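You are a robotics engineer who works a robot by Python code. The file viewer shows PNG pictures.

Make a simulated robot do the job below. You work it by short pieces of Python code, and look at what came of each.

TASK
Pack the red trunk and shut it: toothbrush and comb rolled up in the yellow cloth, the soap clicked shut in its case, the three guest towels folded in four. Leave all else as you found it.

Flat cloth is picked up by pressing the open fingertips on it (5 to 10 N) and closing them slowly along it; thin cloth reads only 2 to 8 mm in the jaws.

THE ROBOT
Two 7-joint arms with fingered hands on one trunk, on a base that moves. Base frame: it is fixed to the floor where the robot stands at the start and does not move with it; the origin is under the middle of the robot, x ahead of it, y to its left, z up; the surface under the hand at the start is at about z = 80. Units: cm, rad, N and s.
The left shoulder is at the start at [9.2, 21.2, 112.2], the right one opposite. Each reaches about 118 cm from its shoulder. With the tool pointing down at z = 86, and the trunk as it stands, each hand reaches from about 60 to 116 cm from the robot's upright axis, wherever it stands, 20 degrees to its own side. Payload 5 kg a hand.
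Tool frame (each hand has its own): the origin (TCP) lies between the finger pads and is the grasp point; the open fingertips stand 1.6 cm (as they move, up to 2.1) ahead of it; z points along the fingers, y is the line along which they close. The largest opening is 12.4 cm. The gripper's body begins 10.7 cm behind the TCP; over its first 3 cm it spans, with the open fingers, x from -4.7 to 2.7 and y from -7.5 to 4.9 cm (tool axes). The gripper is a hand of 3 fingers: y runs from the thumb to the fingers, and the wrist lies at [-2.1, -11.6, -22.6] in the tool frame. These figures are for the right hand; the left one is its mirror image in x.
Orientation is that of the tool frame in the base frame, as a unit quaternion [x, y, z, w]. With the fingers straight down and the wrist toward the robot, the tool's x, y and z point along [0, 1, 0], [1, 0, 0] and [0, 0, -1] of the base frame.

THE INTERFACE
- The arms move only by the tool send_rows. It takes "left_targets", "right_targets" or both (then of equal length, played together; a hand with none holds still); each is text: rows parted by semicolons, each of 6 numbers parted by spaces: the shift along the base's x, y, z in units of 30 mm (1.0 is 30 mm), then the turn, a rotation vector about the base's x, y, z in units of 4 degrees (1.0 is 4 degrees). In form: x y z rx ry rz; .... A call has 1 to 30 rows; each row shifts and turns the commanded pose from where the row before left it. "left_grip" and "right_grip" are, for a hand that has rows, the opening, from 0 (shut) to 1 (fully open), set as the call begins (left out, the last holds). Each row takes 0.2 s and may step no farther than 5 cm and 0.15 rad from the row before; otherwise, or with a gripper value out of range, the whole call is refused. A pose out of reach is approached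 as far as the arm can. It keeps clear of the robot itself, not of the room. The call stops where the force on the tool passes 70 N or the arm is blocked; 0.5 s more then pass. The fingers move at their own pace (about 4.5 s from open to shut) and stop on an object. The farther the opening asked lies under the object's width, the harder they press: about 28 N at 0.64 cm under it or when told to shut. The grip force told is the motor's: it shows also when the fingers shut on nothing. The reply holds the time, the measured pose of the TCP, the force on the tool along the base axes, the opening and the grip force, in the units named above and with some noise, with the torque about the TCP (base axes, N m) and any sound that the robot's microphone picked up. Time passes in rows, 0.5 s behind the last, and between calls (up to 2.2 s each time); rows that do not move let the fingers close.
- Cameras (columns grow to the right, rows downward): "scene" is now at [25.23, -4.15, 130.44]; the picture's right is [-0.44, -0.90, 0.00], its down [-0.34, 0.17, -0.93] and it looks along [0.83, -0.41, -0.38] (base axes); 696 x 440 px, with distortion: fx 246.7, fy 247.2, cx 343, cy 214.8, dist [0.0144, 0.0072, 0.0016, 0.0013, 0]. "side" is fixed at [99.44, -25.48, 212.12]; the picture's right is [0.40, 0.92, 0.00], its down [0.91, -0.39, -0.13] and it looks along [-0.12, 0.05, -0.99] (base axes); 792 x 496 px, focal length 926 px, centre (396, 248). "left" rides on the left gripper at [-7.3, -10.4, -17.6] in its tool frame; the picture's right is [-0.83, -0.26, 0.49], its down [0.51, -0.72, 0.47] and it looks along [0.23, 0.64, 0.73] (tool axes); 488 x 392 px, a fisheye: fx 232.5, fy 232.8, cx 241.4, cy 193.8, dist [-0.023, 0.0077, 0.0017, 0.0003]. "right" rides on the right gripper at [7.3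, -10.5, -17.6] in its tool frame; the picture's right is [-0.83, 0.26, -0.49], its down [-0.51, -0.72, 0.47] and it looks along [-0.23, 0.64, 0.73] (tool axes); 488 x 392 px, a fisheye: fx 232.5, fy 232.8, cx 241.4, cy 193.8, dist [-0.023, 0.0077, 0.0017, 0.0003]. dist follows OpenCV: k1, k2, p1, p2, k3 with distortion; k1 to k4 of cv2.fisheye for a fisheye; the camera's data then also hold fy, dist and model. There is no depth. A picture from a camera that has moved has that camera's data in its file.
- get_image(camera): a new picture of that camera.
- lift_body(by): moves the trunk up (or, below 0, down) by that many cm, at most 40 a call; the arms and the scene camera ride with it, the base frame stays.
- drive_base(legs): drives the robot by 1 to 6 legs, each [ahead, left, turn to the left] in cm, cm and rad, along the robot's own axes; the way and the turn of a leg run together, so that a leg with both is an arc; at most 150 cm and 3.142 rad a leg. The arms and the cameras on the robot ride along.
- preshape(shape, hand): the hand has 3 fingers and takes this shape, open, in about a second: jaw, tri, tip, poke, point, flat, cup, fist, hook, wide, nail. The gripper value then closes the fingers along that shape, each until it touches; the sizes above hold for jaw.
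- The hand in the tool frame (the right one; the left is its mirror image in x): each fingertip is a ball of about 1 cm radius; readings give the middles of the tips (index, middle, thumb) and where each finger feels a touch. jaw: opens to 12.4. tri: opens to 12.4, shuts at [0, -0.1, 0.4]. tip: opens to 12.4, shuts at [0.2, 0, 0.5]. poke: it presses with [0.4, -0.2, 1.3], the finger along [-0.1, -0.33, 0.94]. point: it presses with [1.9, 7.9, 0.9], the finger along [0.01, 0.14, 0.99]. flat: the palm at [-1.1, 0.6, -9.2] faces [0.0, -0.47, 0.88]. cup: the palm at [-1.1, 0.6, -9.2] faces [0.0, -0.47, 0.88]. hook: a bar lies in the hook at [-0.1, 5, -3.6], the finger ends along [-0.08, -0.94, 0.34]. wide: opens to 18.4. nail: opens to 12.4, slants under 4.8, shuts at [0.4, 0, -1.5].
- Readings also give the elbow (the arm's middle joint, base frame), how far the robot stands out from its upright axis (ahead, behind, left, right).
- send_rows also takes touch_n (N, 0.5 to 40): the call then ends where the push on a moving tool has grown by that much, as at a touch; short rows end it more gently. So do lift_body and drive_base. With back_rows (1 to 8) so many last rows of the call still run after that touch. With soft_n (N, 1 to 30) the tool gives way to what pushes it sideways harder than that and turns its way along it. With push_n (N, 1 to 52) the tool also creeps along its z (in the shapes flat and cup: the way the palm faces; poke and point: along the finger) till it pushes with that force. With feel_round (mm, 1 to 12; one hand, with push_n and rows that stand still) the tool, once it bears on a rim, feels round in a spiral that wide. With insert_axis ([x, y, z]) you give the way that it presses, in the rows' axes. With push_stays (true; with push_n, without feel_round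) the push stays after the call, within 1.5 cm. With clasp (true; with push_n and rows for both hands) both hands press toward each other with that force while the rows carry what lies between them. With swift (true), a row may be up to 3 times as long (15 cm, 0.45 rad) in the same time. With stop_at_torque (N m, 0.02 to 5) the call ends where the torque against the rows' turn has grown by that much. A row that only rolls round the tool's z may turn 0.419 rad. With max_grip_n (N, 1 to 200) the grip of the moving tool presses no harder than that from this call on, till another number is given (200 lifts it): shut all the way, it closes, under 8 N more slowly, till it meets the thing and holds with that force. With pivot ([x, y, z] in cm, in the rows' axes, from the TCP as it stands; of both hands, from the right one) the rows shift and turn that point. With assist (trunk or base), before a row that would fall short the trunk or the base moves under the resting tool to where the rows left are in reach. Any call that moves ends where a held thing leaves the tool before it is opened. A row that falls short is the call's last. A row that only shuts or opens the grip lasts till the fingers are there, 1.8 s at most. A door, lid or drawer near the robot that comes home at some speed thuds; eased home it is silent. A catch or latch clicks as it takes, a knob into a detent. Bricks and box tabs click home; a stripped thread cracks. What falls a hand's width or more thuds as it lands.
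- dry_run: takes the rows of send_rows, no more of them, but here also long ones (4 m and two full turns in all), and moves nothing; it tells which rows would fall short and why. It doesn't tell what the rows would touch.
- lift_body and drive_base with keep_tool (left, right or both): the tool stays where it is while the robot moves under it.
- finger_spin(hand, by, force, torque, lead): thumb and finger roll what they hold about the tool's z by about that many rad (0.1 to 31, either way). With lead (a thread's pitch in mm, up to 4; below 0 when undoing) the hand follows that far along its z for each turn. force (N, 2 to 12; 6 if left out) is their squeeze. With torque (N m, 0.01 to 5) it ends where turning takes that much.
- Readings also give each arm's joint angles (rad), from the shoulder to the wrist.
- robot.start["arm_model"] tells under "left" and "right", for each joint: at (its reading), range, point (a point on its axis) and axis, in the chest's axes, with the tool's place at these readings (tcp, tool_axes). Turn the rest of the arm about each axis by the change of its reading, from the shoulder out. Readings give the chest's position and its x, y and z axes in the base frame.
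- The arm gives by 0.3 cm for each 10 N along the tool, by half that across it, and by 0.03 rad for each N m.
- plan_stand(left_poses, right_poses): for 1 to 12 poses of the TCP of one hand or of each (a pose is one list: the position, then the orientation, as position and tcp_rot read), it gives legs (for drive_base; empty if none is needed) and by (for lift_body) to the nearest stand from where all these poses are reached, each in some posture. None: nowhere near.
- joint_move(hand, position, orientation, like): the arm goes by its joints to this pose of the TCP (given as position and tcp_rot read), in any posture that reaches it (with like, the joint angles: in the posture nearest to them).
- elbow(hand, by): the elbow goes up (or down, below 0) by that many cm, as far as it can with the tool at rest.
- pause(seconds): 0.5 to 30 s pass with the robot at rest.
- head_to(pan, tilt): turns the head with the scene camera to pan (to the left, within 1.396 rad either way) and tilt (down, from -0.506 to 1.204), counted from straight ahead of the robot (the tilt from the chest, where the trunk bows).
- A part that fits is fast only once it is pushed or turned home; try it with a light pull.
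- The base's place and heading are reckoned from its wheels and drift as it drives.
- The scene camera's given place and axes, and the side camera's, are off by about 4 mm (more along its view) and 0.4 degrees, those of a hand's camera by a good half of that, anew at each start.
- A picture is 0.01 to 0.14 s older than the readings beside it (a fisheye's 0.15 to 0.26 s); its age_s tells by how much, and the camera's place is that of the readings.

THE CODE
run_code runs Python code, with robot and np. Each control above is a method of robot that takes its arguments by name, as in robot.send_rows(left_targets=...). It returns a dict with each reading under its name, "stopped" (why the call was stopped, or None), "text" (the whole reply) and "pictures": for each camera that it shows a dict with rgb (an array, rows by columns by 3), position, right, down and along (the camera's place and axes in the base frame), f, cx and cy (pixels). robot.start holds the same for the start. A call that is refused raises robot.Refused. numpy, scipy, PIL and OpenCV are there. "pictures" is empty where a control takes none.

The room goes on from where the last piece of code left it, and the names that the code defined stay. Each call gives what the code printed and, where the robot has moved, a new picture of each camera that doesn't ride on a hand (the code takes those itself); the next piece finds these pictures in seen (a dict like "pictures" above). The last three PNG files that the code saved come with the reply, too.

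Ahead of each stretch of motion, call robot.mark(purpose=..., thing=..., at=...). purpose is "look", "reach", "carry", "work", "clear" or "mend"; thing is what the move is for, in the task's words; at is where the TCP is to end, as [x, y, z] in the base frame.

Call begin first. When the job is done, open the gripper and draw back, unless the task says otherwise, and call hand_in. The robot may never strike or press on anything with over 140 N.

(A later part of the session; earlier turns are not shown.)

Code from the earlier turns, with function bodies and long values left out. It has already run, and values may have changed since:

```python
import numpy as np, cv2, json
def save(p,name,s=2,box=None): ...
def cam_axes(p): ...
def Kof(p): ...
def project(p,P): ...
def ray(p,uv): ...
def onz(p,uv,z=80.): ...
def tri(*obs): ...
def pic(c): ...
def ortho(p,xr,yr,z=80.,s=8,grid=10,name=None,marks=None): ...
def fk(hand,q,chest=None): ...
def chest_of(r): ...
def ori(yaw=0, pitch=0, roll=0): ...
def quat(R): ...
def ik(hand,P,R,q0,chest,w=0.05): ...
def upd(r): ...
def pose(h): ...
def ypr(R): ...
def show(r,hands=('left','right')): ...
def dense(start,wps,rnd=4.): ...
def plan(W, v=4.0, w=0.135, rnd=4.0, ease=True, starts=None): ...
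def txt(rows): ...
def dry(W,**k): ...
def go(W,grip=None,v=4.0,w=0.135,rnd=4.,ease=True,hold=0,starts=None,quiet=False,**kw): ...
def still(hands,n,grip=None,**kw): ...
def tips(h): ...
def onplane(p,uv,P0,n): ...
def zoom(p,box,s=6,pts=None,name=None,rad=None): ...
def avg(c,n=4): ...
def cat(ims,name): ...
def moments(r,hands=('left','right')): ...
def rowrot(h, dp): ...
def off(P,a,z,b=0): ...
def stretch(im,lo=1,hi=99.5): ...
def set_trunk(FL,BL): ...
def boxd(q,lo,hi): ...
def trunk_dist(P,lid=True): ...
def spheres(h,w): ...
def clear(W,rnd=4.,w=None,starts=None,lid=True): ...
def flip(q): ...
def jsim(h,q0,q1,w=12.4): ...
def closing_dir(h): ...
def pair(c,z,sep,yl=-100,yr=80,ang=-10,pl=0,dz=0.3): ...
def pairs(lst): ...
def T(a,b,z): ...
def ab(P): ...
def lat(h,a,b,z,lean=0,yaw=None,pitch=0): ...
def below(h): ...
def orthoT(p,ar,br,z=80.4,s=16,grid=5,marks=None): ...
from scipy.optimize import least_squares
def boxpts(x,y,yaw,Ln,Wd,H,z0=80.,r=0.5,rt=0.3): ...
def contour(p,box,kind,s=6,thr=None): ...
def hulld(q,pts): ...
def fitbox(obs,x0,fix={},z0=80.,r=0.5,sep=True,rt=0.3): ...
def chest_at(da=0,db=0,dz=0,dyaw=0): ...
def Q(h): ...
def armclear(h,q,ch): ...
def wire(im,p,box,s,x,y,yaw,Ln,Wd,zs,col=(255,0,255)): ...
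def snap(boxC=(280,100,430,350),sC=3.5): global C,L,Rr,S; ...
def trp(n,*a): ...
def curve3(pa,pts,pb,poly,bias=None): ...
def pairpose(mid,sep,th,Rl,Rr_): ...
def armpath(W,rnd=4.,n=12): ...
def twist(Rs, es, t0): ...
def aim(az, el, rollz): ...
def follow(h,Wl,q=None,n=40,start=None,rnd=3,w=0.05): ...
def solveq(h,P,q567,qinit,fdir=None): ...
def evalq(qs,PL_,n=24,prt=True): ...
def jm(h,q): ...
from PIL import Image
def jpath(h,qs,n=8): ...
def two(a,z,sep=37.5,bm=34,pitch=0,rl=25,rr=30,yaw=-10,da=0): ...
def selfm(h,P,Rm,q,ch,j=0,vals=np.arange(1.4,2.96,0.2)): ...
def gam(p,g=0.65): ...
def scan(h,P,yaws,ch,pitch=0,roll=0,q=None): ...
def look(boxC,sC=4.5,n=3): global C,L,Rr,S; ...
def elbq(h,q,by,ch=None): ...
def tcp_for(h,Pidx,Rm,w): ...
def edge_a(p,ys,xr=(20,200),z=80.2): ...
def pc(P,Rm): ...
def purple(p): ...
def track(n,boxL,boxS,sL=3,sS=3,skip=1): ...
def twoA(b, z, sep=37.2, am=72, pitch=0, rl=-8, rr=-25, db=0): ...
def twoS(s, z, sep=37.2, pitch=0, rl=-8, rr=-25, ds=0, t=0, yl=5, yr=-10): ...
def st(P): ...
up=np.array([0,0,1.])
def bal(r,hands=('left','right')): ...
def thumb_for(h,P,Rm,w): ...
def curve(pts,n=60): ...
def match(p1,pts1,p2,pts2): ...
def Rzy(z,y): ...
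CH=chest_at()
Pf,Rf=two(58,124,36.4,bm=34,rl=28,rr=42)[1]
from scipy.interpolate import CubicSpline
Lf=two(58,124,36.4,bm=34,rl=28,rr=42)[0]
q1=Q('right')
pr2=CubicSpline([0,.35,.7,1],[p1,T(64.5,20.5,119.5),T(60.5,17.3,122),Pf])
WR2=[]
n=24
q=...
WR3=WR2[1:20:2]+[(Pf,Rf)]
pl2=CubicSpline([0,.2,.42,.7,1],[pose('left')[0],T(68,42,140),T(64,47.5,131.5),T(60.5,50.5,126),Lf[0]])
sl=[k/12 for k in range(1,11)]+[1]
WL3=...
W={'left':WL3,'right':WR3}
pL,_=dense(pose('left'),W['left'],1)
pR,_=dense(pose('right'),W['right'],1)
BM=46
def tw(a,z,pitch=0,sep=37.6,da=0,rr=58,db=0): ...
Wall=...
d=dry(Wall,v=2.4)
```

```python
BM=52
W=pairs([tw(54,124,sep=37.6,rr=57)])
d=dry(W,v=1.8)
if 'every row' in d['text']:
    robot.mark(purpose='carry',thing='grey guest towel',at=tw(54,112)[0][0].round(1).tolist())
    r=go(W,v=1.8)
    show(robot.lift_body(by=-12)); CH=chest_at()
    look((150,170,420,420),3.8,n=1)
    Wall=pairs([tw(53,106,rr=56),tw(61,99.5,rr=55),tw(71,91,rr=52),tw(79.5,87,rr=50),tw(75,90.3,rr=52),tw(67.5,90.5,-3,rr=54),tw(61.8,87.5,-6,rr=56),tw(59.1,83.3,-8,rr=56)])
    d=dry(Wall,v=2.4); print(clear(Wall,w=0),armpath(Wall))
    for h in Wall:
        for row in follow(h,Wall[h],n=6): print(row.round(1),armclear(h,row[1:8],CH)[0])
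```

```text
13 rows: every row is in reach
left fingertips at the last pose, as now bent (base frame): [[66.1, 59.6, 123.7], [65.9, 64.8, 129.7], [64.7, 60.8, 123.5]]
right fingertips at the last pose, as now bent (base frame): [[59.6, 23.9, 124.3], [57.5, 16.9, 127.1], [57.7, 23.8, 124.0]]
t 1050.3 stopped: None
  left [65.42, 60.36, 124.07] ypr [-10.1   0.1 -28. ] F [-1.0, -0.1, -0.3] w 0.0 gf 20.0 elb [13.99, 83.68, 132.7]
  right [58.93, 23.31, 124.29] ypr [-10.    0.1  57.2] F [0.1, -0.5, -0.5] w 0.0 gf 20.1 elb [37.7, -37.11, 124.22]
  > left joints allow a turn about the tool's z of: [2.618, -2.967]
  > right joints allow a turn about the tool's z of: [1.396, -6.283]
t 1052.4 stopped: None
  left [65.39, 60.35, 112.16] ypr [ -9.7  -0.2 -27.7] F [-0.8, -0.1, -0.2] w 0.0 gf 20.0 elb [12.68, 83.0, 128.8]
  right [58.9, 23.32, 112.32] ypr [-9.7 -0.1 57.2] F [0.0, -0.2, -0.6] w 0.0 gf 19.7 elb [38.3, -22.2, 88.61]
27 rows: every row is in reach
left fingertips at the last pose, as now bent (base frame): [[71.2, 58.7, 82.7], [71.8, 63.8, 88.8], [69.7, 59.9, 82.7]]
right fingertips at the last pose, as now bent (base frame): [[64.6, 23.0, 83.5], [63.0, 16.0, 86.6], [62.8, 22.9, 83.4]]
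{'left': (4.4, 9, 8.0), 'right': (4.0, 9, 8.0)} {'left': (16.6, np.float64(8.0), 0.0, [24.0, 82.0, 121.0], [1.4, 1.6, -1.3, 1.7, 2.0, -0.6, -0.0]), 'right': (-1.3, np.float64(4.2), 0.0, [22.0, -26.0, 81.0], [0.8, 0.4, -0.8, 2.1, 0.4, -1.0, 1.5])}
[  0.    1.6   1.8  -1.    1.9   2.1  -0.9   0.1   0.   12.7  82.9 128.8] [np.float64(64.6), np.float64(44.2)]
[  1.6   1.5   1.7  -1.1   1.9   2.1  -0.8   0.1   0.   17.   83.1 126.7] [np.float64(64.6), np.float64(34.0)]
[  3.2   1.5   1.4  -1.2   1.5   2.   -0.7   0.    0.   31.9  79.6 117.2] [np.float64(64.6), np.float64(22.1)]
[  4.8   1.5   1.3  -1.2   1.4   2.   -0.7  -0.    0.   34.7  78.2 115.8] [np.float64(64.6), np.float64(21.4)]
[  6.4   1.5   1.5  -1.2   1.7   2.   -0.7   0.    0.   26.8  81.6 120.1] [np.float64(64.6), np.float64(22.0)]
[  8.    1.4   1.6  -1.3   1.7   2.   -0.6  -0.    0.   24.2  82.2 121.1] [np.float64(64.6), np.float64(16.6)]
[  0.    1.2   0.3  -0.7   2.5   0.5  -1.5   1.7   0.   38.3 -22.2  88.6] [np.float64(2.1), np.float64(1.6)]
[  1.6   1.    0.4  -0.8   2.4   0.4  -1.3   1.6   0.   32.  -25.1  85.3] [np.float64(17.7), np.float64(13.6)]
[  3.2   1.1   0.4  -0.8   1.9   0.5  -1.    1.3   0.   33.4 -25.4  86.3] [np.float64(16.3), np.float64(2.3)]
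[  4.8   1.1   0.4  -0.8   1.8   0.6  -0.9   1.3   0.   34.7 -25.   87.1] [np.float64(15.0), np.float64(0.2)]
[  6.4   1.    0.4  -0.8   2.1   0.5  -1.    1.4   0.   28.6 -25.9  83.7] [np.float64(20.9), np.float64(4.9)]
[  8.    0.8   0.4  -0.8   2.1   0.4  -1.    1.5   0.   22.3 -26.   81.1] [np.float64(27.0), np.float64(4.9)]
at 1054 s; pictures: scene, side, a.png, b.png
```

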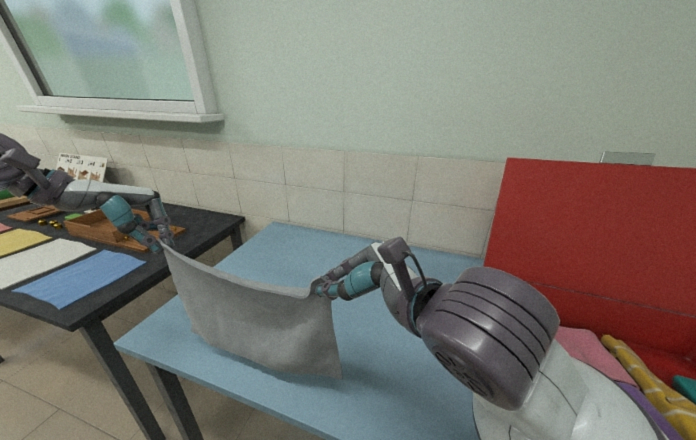

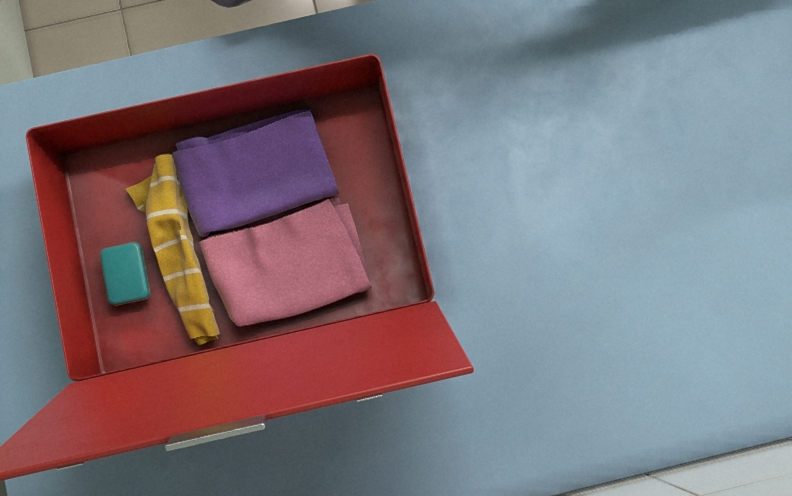

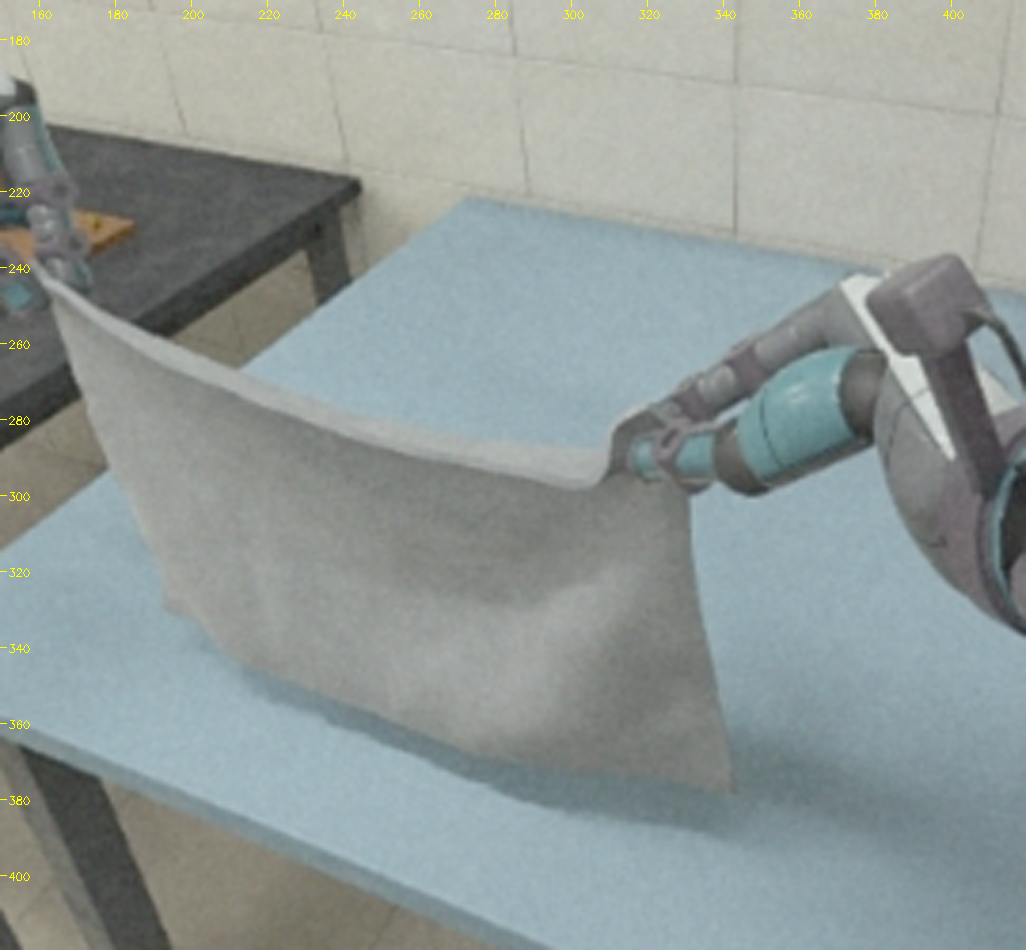

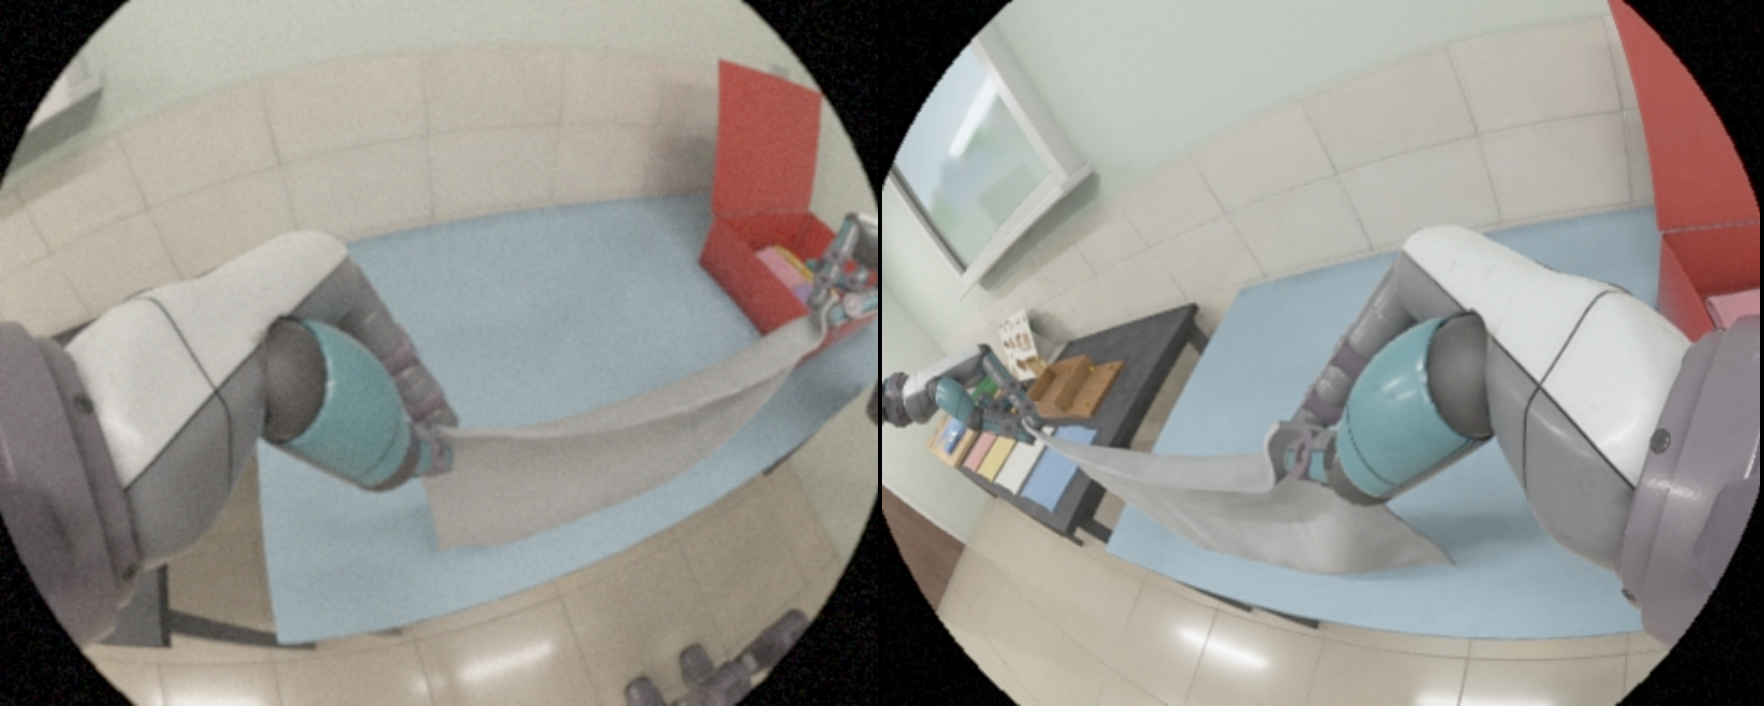

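```python
show(robot.elbow(hand='right',by=24),('right',))
lay=[tw(53,106,rr=57),tw(61,99.5,rr=56),tw(71,91,rr=54),tw(79.5,87,rr=52)]
Wall=pairs(lay+[tw(75,90.3,rr=53),tw(67.5,90.5,3,rr=54),tw(61.8,87.5,6,rr=56),tw(59.1,83.3,8,rr=56)])
d=dry(Wall,v=2.4); print(clear(Wall,w=0),armpath(Wall))
for row in follow('right',Wall['right'],n=9): print(row.round(1),armclear('right',row[1:8],CH)[0])
C=pic('scene'); Rr=pic('right'); L=pic('left')
trp('bottom right',(C,(343,378)),(Rr,((1453-882)/1.8,563/1.8))); trp('bottom left',(C,(193,329)),(L,(440/1.8,548/1.8)))
```

```text
t 1055.7 stopped: None
  right [58.92, 23.39, 112.27] ypr [-10.    0.   57.1] F [0.1, -0.3, -0.6] w 0.0 gf 19.8 elb [43.61, -37.61, 112.6]
27 rows: every row is in reach
left fingertips at the last pose, as now bent (base frame): [[71.3, 58.7, 83.1], [70.2, 64.0, 88.9], [69.9, 59.8, 82.6]]
right fingertips at the last pose, as now bent (base frame): [[64.6, 22.9, 83.7], [62.2, 16.0, 86.5], [62.8, 22.9, 83.1]]
{'left': (3.5, 9, 8.0), 'right': (3.2, 9, 8.0)} {'left': (13.7, np.float64(8.0), 0.0, [22.0, 83.0, 123.0], [1.4, 1.6, -1.4, 1.8, 2.5, -0.3, -0.6]), 'right': (2.6, np.float64(3.8), 0.0, [33.0, -37.0, 95.0], [1.3, 0.7, -1.4, 2.1, -0.2, -0.8, 2.2])}
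[  0.    1.8   0.6  -1.3   2.5   0.6  -1.2   2.3   0.   43.6 -37.5 112.7] [np.float64(15.9), np.float64(15.4)]
[  1.    1.7   0.7  -1.4   2.5   0.4  -1.1   2.3   0.   41.9 -37.8 108.6] [np.float64(13.4), np.float64(12.9)]
[  2.    1.6   0.7  -1.4   2.3   0.4  -0.9   2.2   0.   40.5 -38.3 106.6] [np.float64(12.7), np.float64(12.2)]
[  3.    1.6   0.6  -1.5   2.    0.4  -0.7   2.1   0.   41.5 -36.6 105.3] [np.float64(11.3), np.float64(4.9)]
[  4.    1.7   0.6  -1.5   1.8   0.5  -0.6   2.    0.   44.  -34.3 106.4] [np.float64(10.8), np.float64(2.6)]
[  5.    1.6   0.6  -1.5   1.9   0.4  -0.6   2.    0.   42.8 -35.6 106.2] [np.float64(11.2), np.float64(3.8)]
[  6.    1.5   0.6  -1.5   2.    0.2  -0.8   2.1   0.   39.7 -36.9 102.7] [np.float64(11.0), np.float64(5.1)]
[  7.    1.4   0.7  -1.4   2.1   0.   -0.8   2.2   0.   35.9 -37.1  98. ] [np.float64(11.4), np.float64(7.1)]
[  8.    1.3   0.7  -1.4   2.1  -0.2  -0.8   2.2   0.   32.9 -36.6  94.5] [np.float64(14.6), np.float64(5.7)]
bottom right [54.5 30.4] 87.7 [0.19 0.19]
bottom left [54.1 71.4] 86.5 [0.09 0.09]
at 1056 s; pictures: scene, side
```

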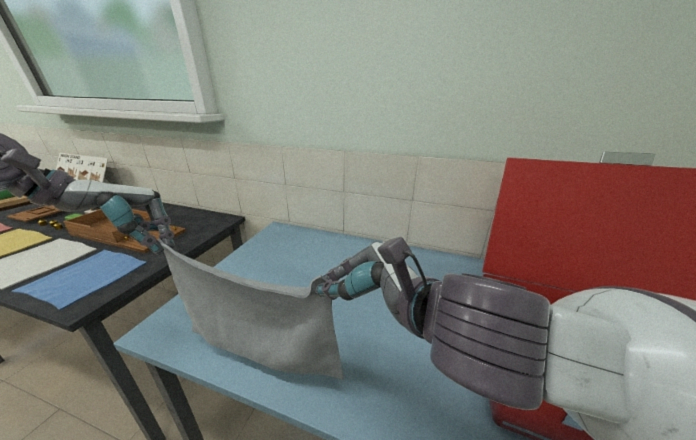

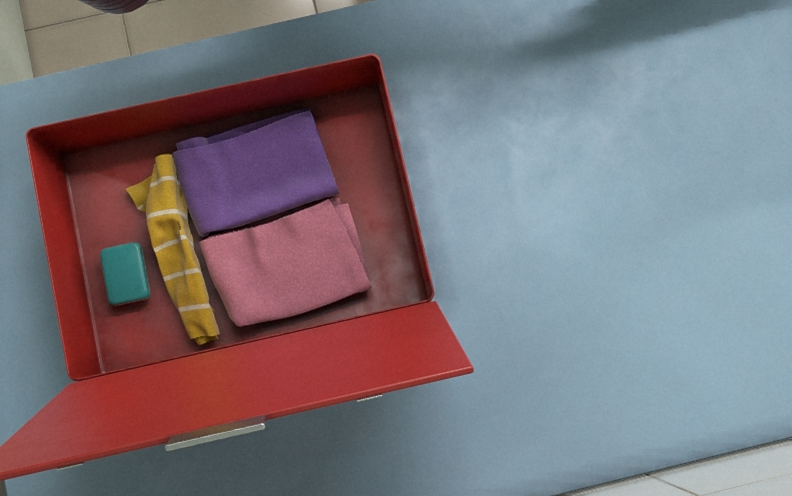

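```python
lay=[tw(53.5,106,rr=57),tw(61,99.5,rr=55),tw(71,91,rr=50),tw(79,87.2,rr=46)]
W=pairs(lay); print(clear(W,w=0),armpath(W))
robot.mark(purpose='work',thing='grey guest towel',at=W['left'][-1][0].round(1).tolist())
r=go(W,v=2.4,hold=2)
look((150,210,420,420),3.8,n=3)
Image.fromarray(np.c_['1',orthoT(gam(C),(45,90),(25,80),s=15),orthoT(gam(Rr),(45,90),(25,80),s=15)]).save('c.png')
```

```text
{'left': (7.9, 9, 4.0), 'right': (7.8, 9, 4.0)} {'left': (19.1, np.float64(4.0), 0.0, [38.0, 76.0, 114.0], [1.5, 1.2, -1.2, 1.3, 2.0, -0.8, -0.1]), 'right': (4.3, np.float64(4.0), 0.0, [45.0, -33.0, 108.0], [1.7, 0.5, -1.6, 1.7, 0.5, -0.7, 1.9])}
t 1060.1 stopped: None
  left [90.13, 55.97, 87.24] ypr [-10.2  -0.1 -28.3] F [-1.1, -0.3, -0.2] w 0.0 gf 19.9 elb [37.69, 76.2, 113.78]
  right [83.6, 18.91, 87.52] ypr [-9.9 -0.1 46.2] F [0.0, 0.0, -0.5] w 0.0 gf 19.5 elb [45.31, -33.4, 107.91]
  > left_mean force: [-0.85, 0.08, -0.19]
  > right_mean force: [0.05, -0.08, -0.77]
  > left joints allow a turn about the tool's z of: [1.396, -2.793]
  > right joints allow a turn about the tool's z of: [2.094, -6.283]
at 1061 s; pictures: scene, side, a.png, b.png, c.png
```

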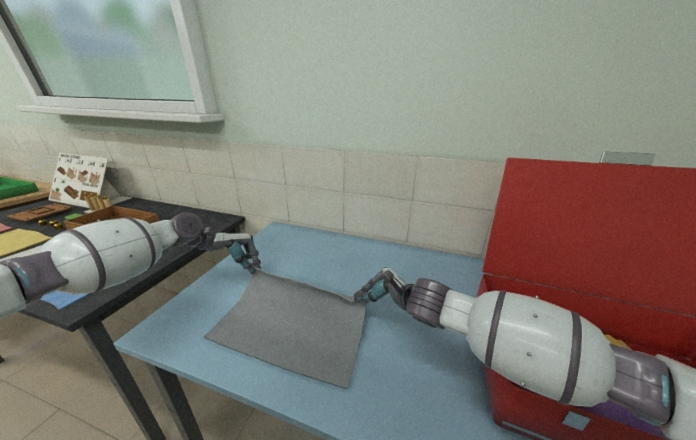

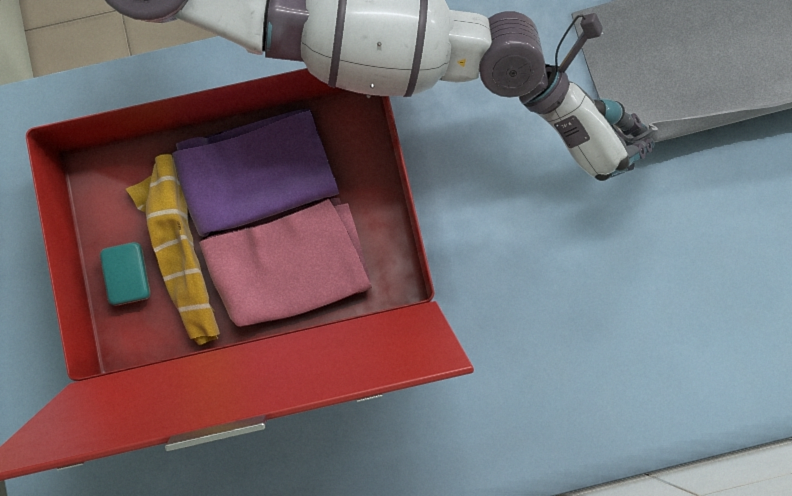

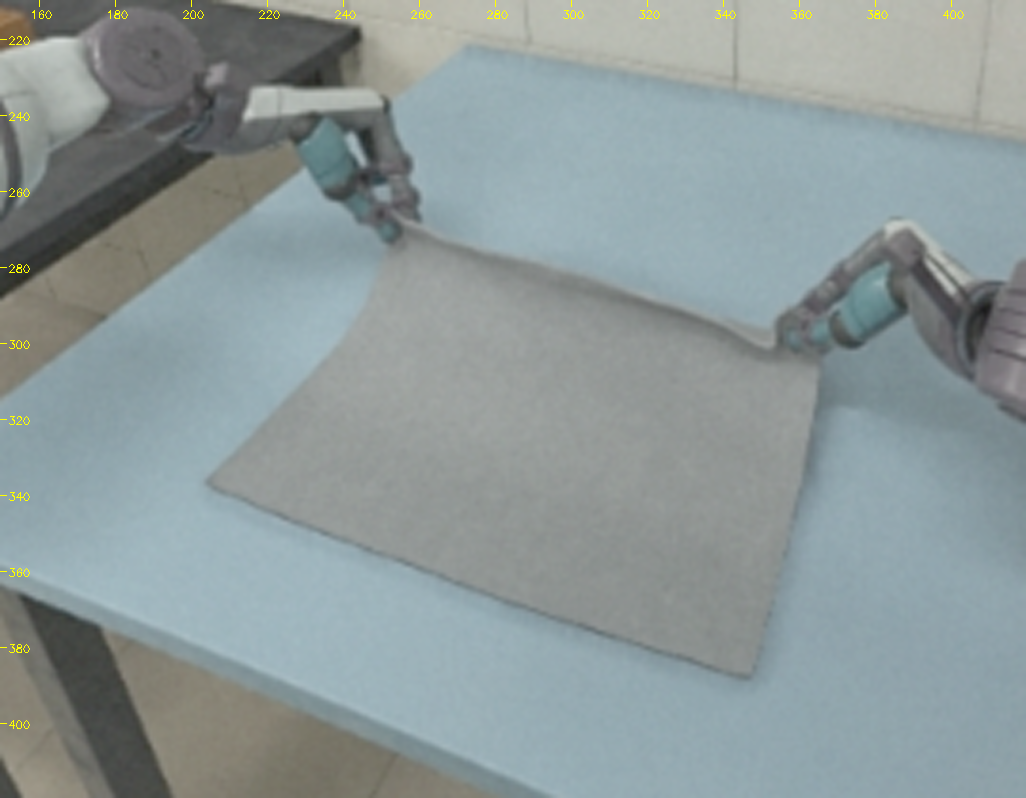

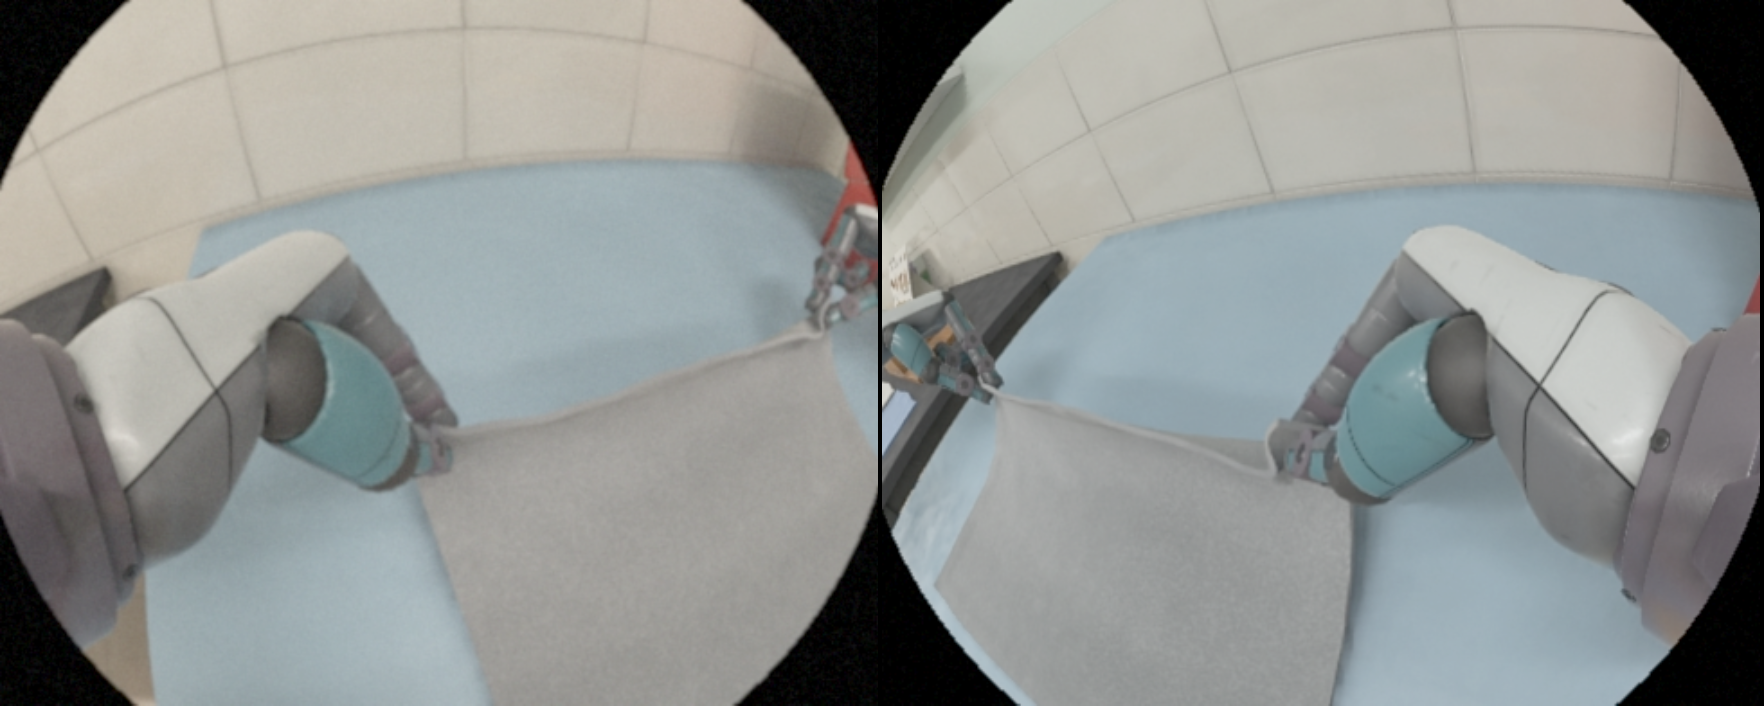

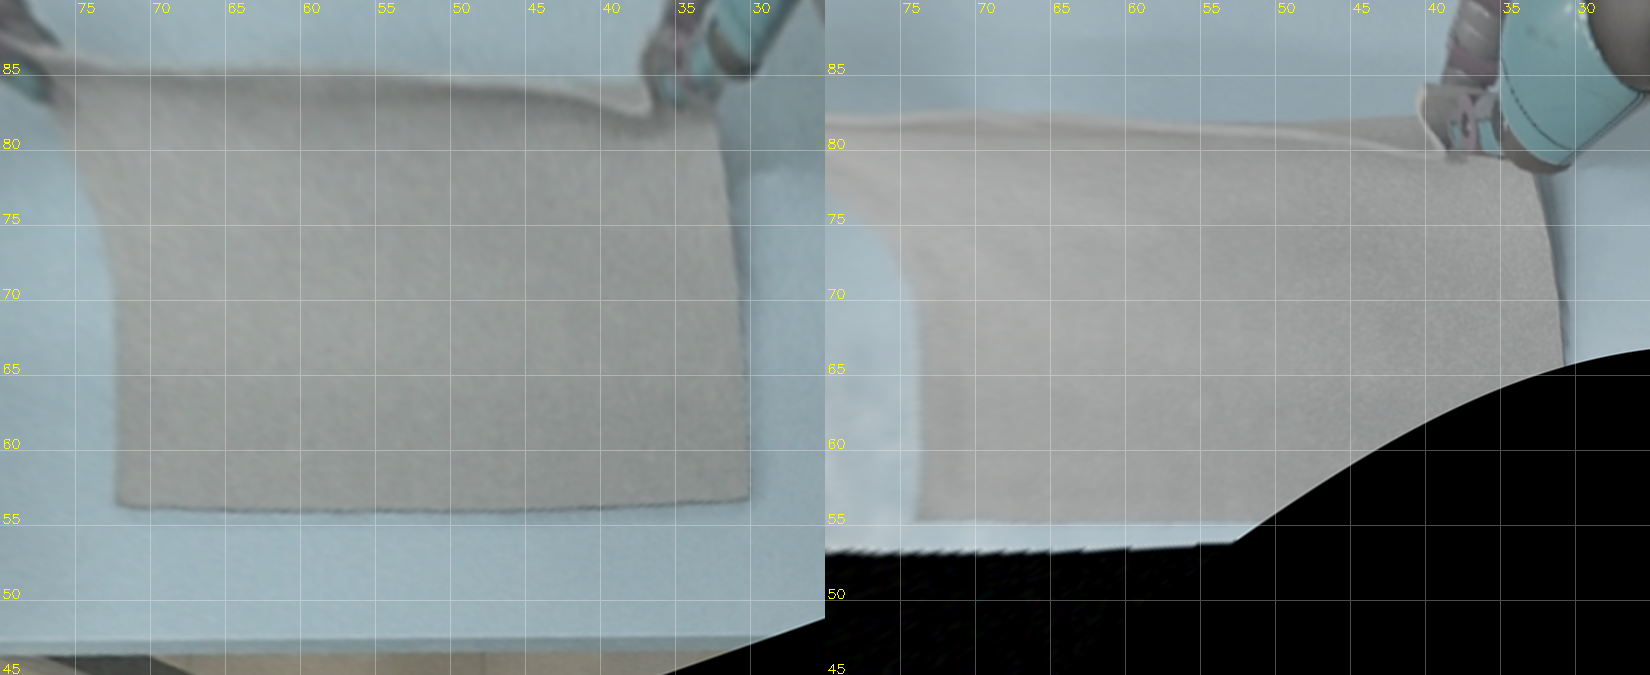

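```python
W=pairs([tw(74.5,90.3,rr=49),tw(67,90.5,3,rr=52,db=-.1),tw(61.5,87.5,6,rr=54,db=-.2,da=.15),tw(58.9,83.3,8,rr=54,db=-.2,da=.25)])
d=dry(W,v=2.2); print(clear(W,w=0),armpath(W))
if 'every row' in d['text']:
    robot.mark(purpose='work',thing='grey guest towel',at=W['left'][-1][0].round(1).tolist())
    r=go(W,v=2.2,hold=2)
    look((150,240,420,420),3.8,n=3)
    Image.fromarray(np.c_['1',orthoT(gam(C),(45,80),(25,80),s=15),orthoT(gam(Rr),(45,80),(25,80),s=15)]).save('c.png')
```

```text
13 rows: every row is in reach
left fingertips at the last pose, as now bent (base frame): [[71.2, 58.5, 83.0], [70.2, 63.9, 88.9], [69.8, 59.7, 82.6]]
right fingertips at the last pose, as now bent (base frame): [[64.1, 22.9, 83.7], [61.6, 16.1, 86.7], [62.3, 22.8, 83.1]]
{'left': (3.5, 9, 4.0), 'right': (3.2, 9, 4.0)} {'left': (13.7, np.float64(4.0), 0.0, [22.0, 83.0, 123.0], [1.4, 1.6, -1.4, 1.8, 2.5, -0.3, -0.6]), 'right': (4.2, np.float64(0.0), 0.0, [34.0, -37.0, 95.0], [1.3, 0.7, -1.5, 2.2, -0.1, -0.8, 2.2])}
t 1063.7 stopped: None
  left [70.52, 59.35, 83.24] ypr [ -9.9   7.9 -27.7] F [-0.8, 0.2, 0.3] w 0.0 gf 20.1 elb [21.6, 82.79, 123.01]
  right [63.51, 22.38, 83.55] ypr [-10.1   8.1  53.9] F [0.2, -0.2, -0.2] w 0.0 gf 19.5 elb [33.5, -36.59, 95.1]
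  > left_mean force: [-1.0, -0.1, 0.15]
  > right_mean force: [0.14, -0.09, -0.26]
  > left joints allow a turn about the tool's z of: [0.175, 0.0]
  > right joints allow a turn about the tool's z of: [1.92, -5.585]
at 1064 s; pictures: scene, side, a.png, b.png, c.png
```

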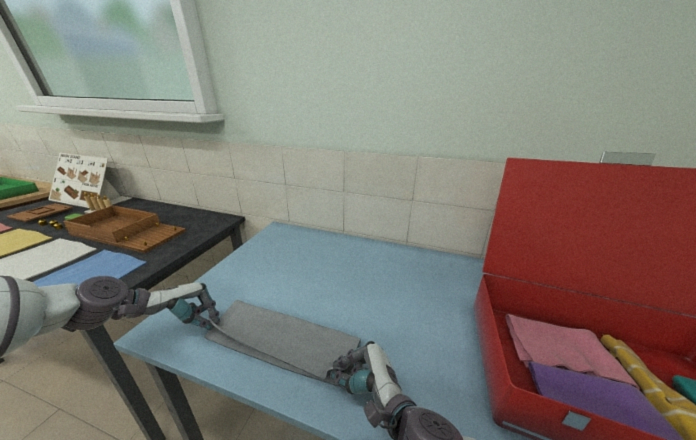

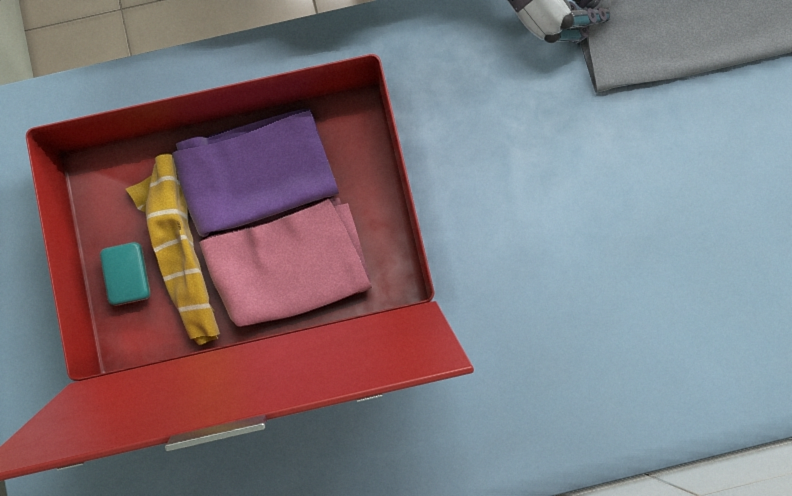

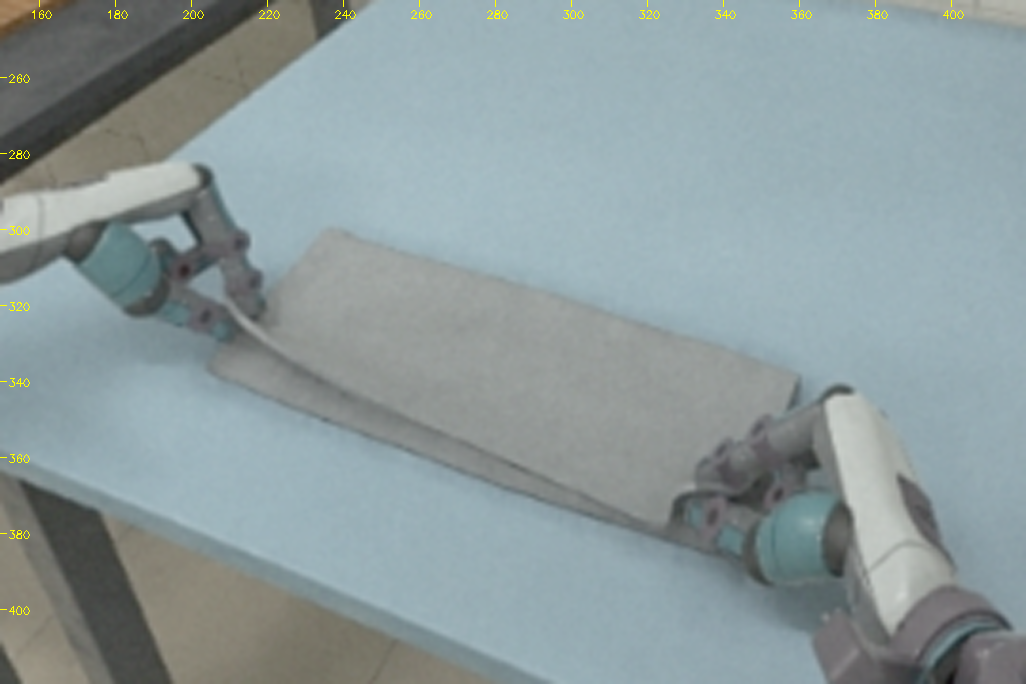

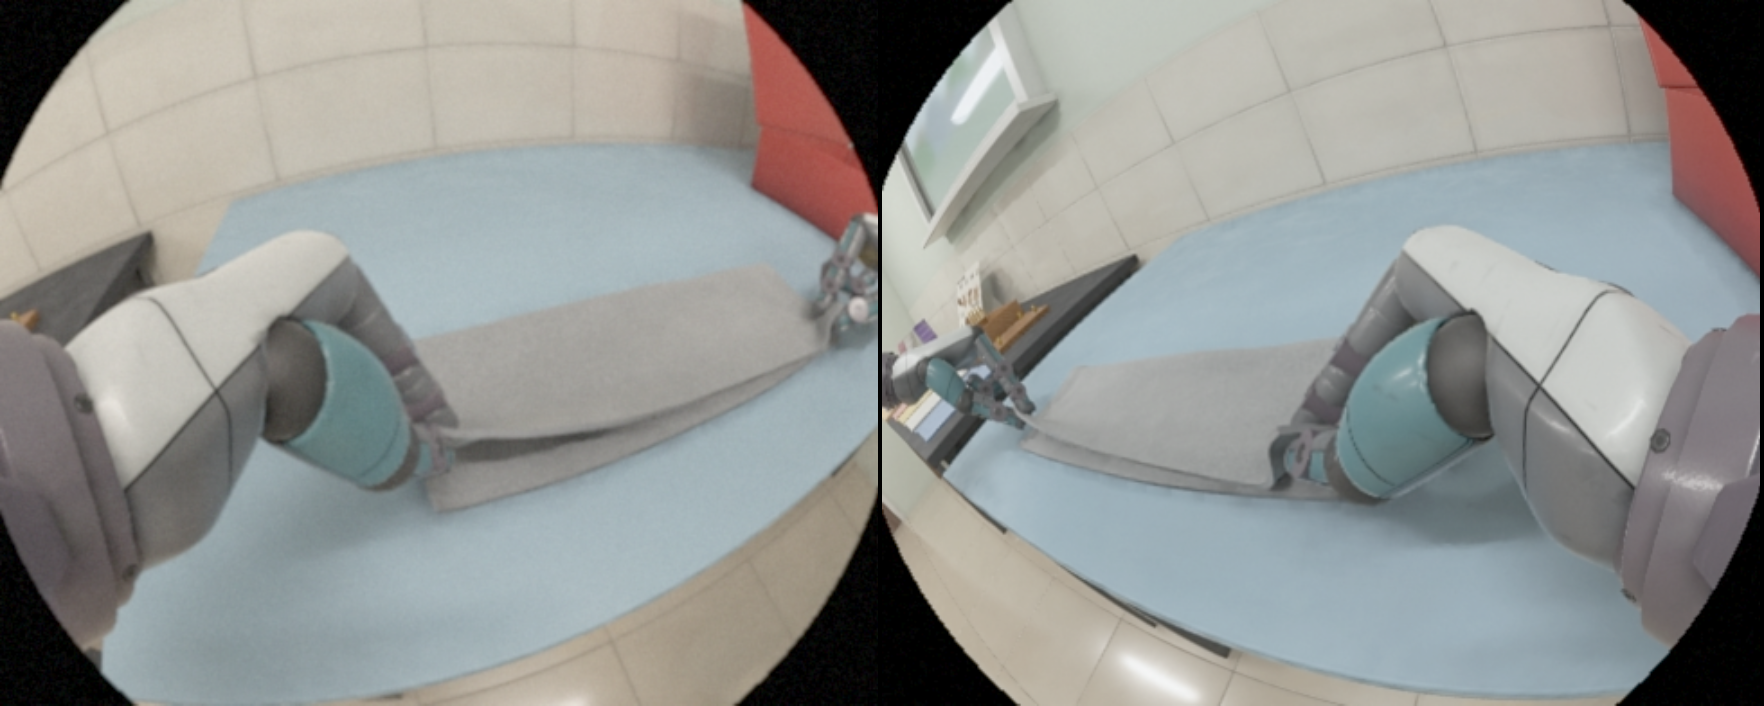

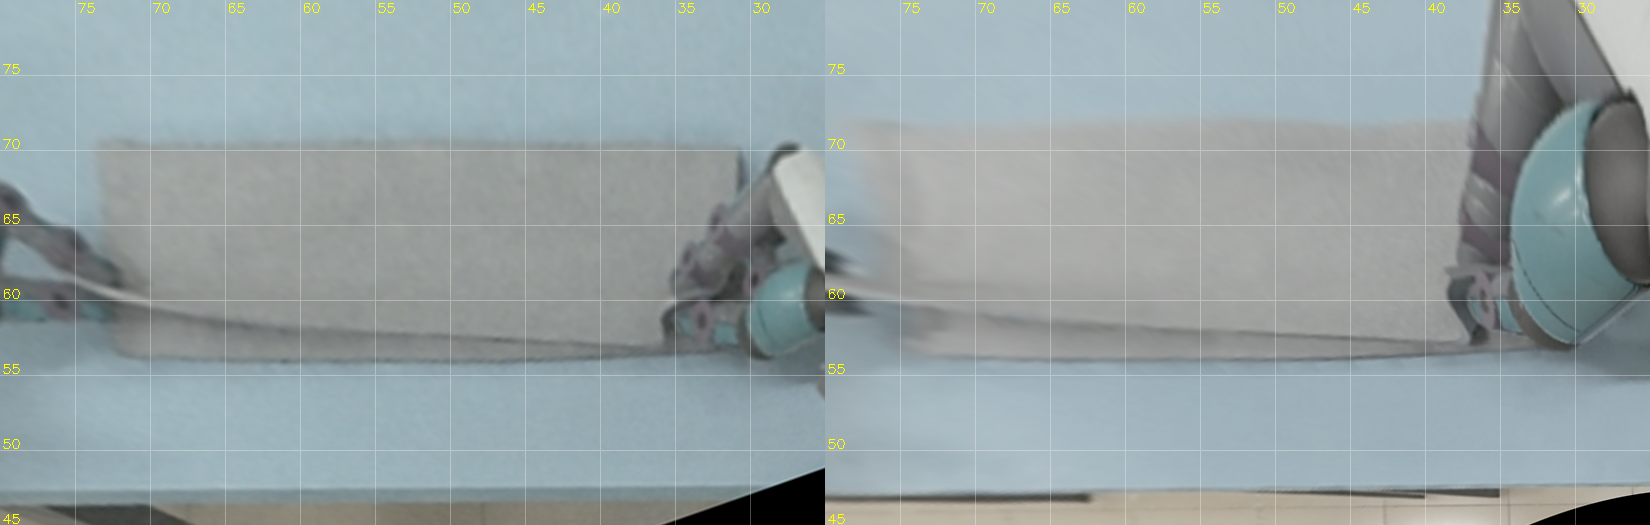

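```python
pl,Rl=pose('left'); pr,Rq=pose('right')
Pg=T(62.2,51.7,83.2); Rg=ori(80,0.6,0)
W={'left':[(pl+T(-0.8,1.8,2.4),Rl),(pl+T(-1,6,10),ori(-10,4,-24)),(T(60,79,99),ori(-10,0,-12)),(T(62,80,104),ori(-10,0,-8))],
   'right':[(pr+T(-0.6,-2.8,1.8),Rq),(pr+T(0,-2,10),ori(5,6,42)),(T(60.5,41,96),ori(45,2,18)),(Pg+up*10,Rg)]}
print(clear(W,w=5),armpath(W)); d=dry(W,rnd=3,v=3)
print(follow('left',W['left'],n=5).round(1)); print(follow('right',W['right']+[(Pg,Rg)],n=6).round(1))
if 'every row' in d['text']:
    robot.mark(purpose='clear',thing='grey guest towel',at=W['left'][-1][0].round(1).tolist())
    r=still(('left','right'),4,grip={'left':4.2,'right':3.8})
    r=go(W,v=3,rnd=3)
    robot.mark(purpose='reach',thing='grey guest towel',at=(Pg-up*0.9).round(1).tolist())
    show(robot.preshape(shape='jaw',hand='right'),('right',))
    look((150,240,420,420),3.8,n=4)
    Image.fromarray(np.c_['1',orthoT(gam(C),(48,78),(25,80),z=80.8,s=15),orthoT(gam(Rr),(48,78),(25,80),z=80.8,s=15)]).save('c.png')
```

```text
{'left': (3.1, 9, 0.0), 'right': (2.8, 9, 0.0)} {'left': (13.7, np.float64(0.0), 0.0, [21.0, 83.0, 126.0], [1.3, 1.7, -0.8, 1.8, 1.7, -0.9, 0.1]), 'right': (6.7, np.float64(0.0), 0.0, [56.0, -13.0, 124.0], [2.1, 0.1, -1.8, 1.5, 1.7, -0.7, -0.1])}
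17 rows: every row is in reach
left fingertips at the last pose, as now bent (base frame): [[75.6, 67.3, 103.5], [75.0, 70.3, 110.9], [74.2, 68.5, 103.6]]
right fingertips at the last pose, as now bent (base frame): [[69.9, 40.6, 92.7], [71.3, 39.5, 100.3], [70.1, 38.8, 92.8]]
[[  0.    1.3   1.6  -1.3   1.8   2.5  -0.3  -0.6   0.   21.7  82.8 123. ]
 [  1.    1.3   1.7  -1.3   1.8   2.5  -0.4  -0.6   0.   20.2  83.  124.4]
 [  2.    1.3   1.7  -1.1   1.8   2.3  -0.6  -0.3   0.   18.5  83.  127. ]
 [  3.    1.3   1.7  -1.    1.8   1.8  -0.8   0.    0.   19.3  82.9 127. ]
 [  4.    1.4   1.7  -0.9   1.8   1.7  -0.9   0.1   0.   20.8  82.8 125.8]]
[[  0.    1.3   0.7  -1.5   2.2  -0.1  -0.8   2.2   0.   33.6 -36.6  95.1]
 [  1.    1.3   0.7  -1.5   2.2  -0.1  -0.8   2.2   0.   32.7 -38.9  97. ]
 [  2.    1.7   0.7  -1.6   2.2   0.4  -0.8   1.9   0.   40.6 -39.6 109.3]
 [  3.    1.9   0.4  -1.6   1.9   1.3  -0.8   0.7   0.   51.2 -27.5 116.4]
 [  4.    1.9   0.1  -1.5   1.6   1.5  -0.9  -0.1   0.   55.2 -14.3 115.4]
 [  5.    1.8   0.1  -1.6   1.5   1.4  -0.8  -0.2   0.   54.3 -13.  110.3]]
t 1065.3 stopped: None
  left [70.51, 59.33, 83.26] ypr [ -9.9   7.9 -27.7] F [-1.0, 0.3, 0.3] w 4.38 gf 0.0 elb [21.7, 82.81, 123.0]
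  right [63.51, 22.37, 83.57] ypr [-10.    8.   53.9] F [0.2, -0.4, -0.4] w 4.09 gf 0.1 elb [33.51, -36.71, 95.09]
  > left_mean force: [-0.95, 0.12, 0.25]
  > right_mean force: [0.12, -0.32, -0.27]
  > left joints allow a turn about the tool's z of: [0.175, 0.0]
  > right joints allow a turn about the tool's z of: [1.92, -5.585]
t 1069.3 stopped: None
  left [74.94, 67.99, 104.03] ypr [-10.1   0.3  -8.2] F [-0.9, 0.4, -0.3] w 4.38 gf 0.0 elb [20.71, 82.8, 126.09]
  right [70.2, 40.05, 93.21] ypr [79.8  0.9  0.1] F [-0.2, -0.2, -0.9] w 4.09 gf 0.0 elb [55.9, -12.4, 126.8]
  > left joints allow a turn about the tool's z of: [1.92, -1.745]
  > right joints allow a turn about the tool's z of: [2.793, -1.92]
t 1070.2 stopped: None
  right [70.21, 40.09, 93.21] ypr [79.8  0.8  0.2] F [-0.1, 0.1, -0.5] w 11.57 gf 0.1 elb [55.9, -12.4, 126.7]
at 1071 s; pictures: scene, side, a.png, b.png, c.png
```

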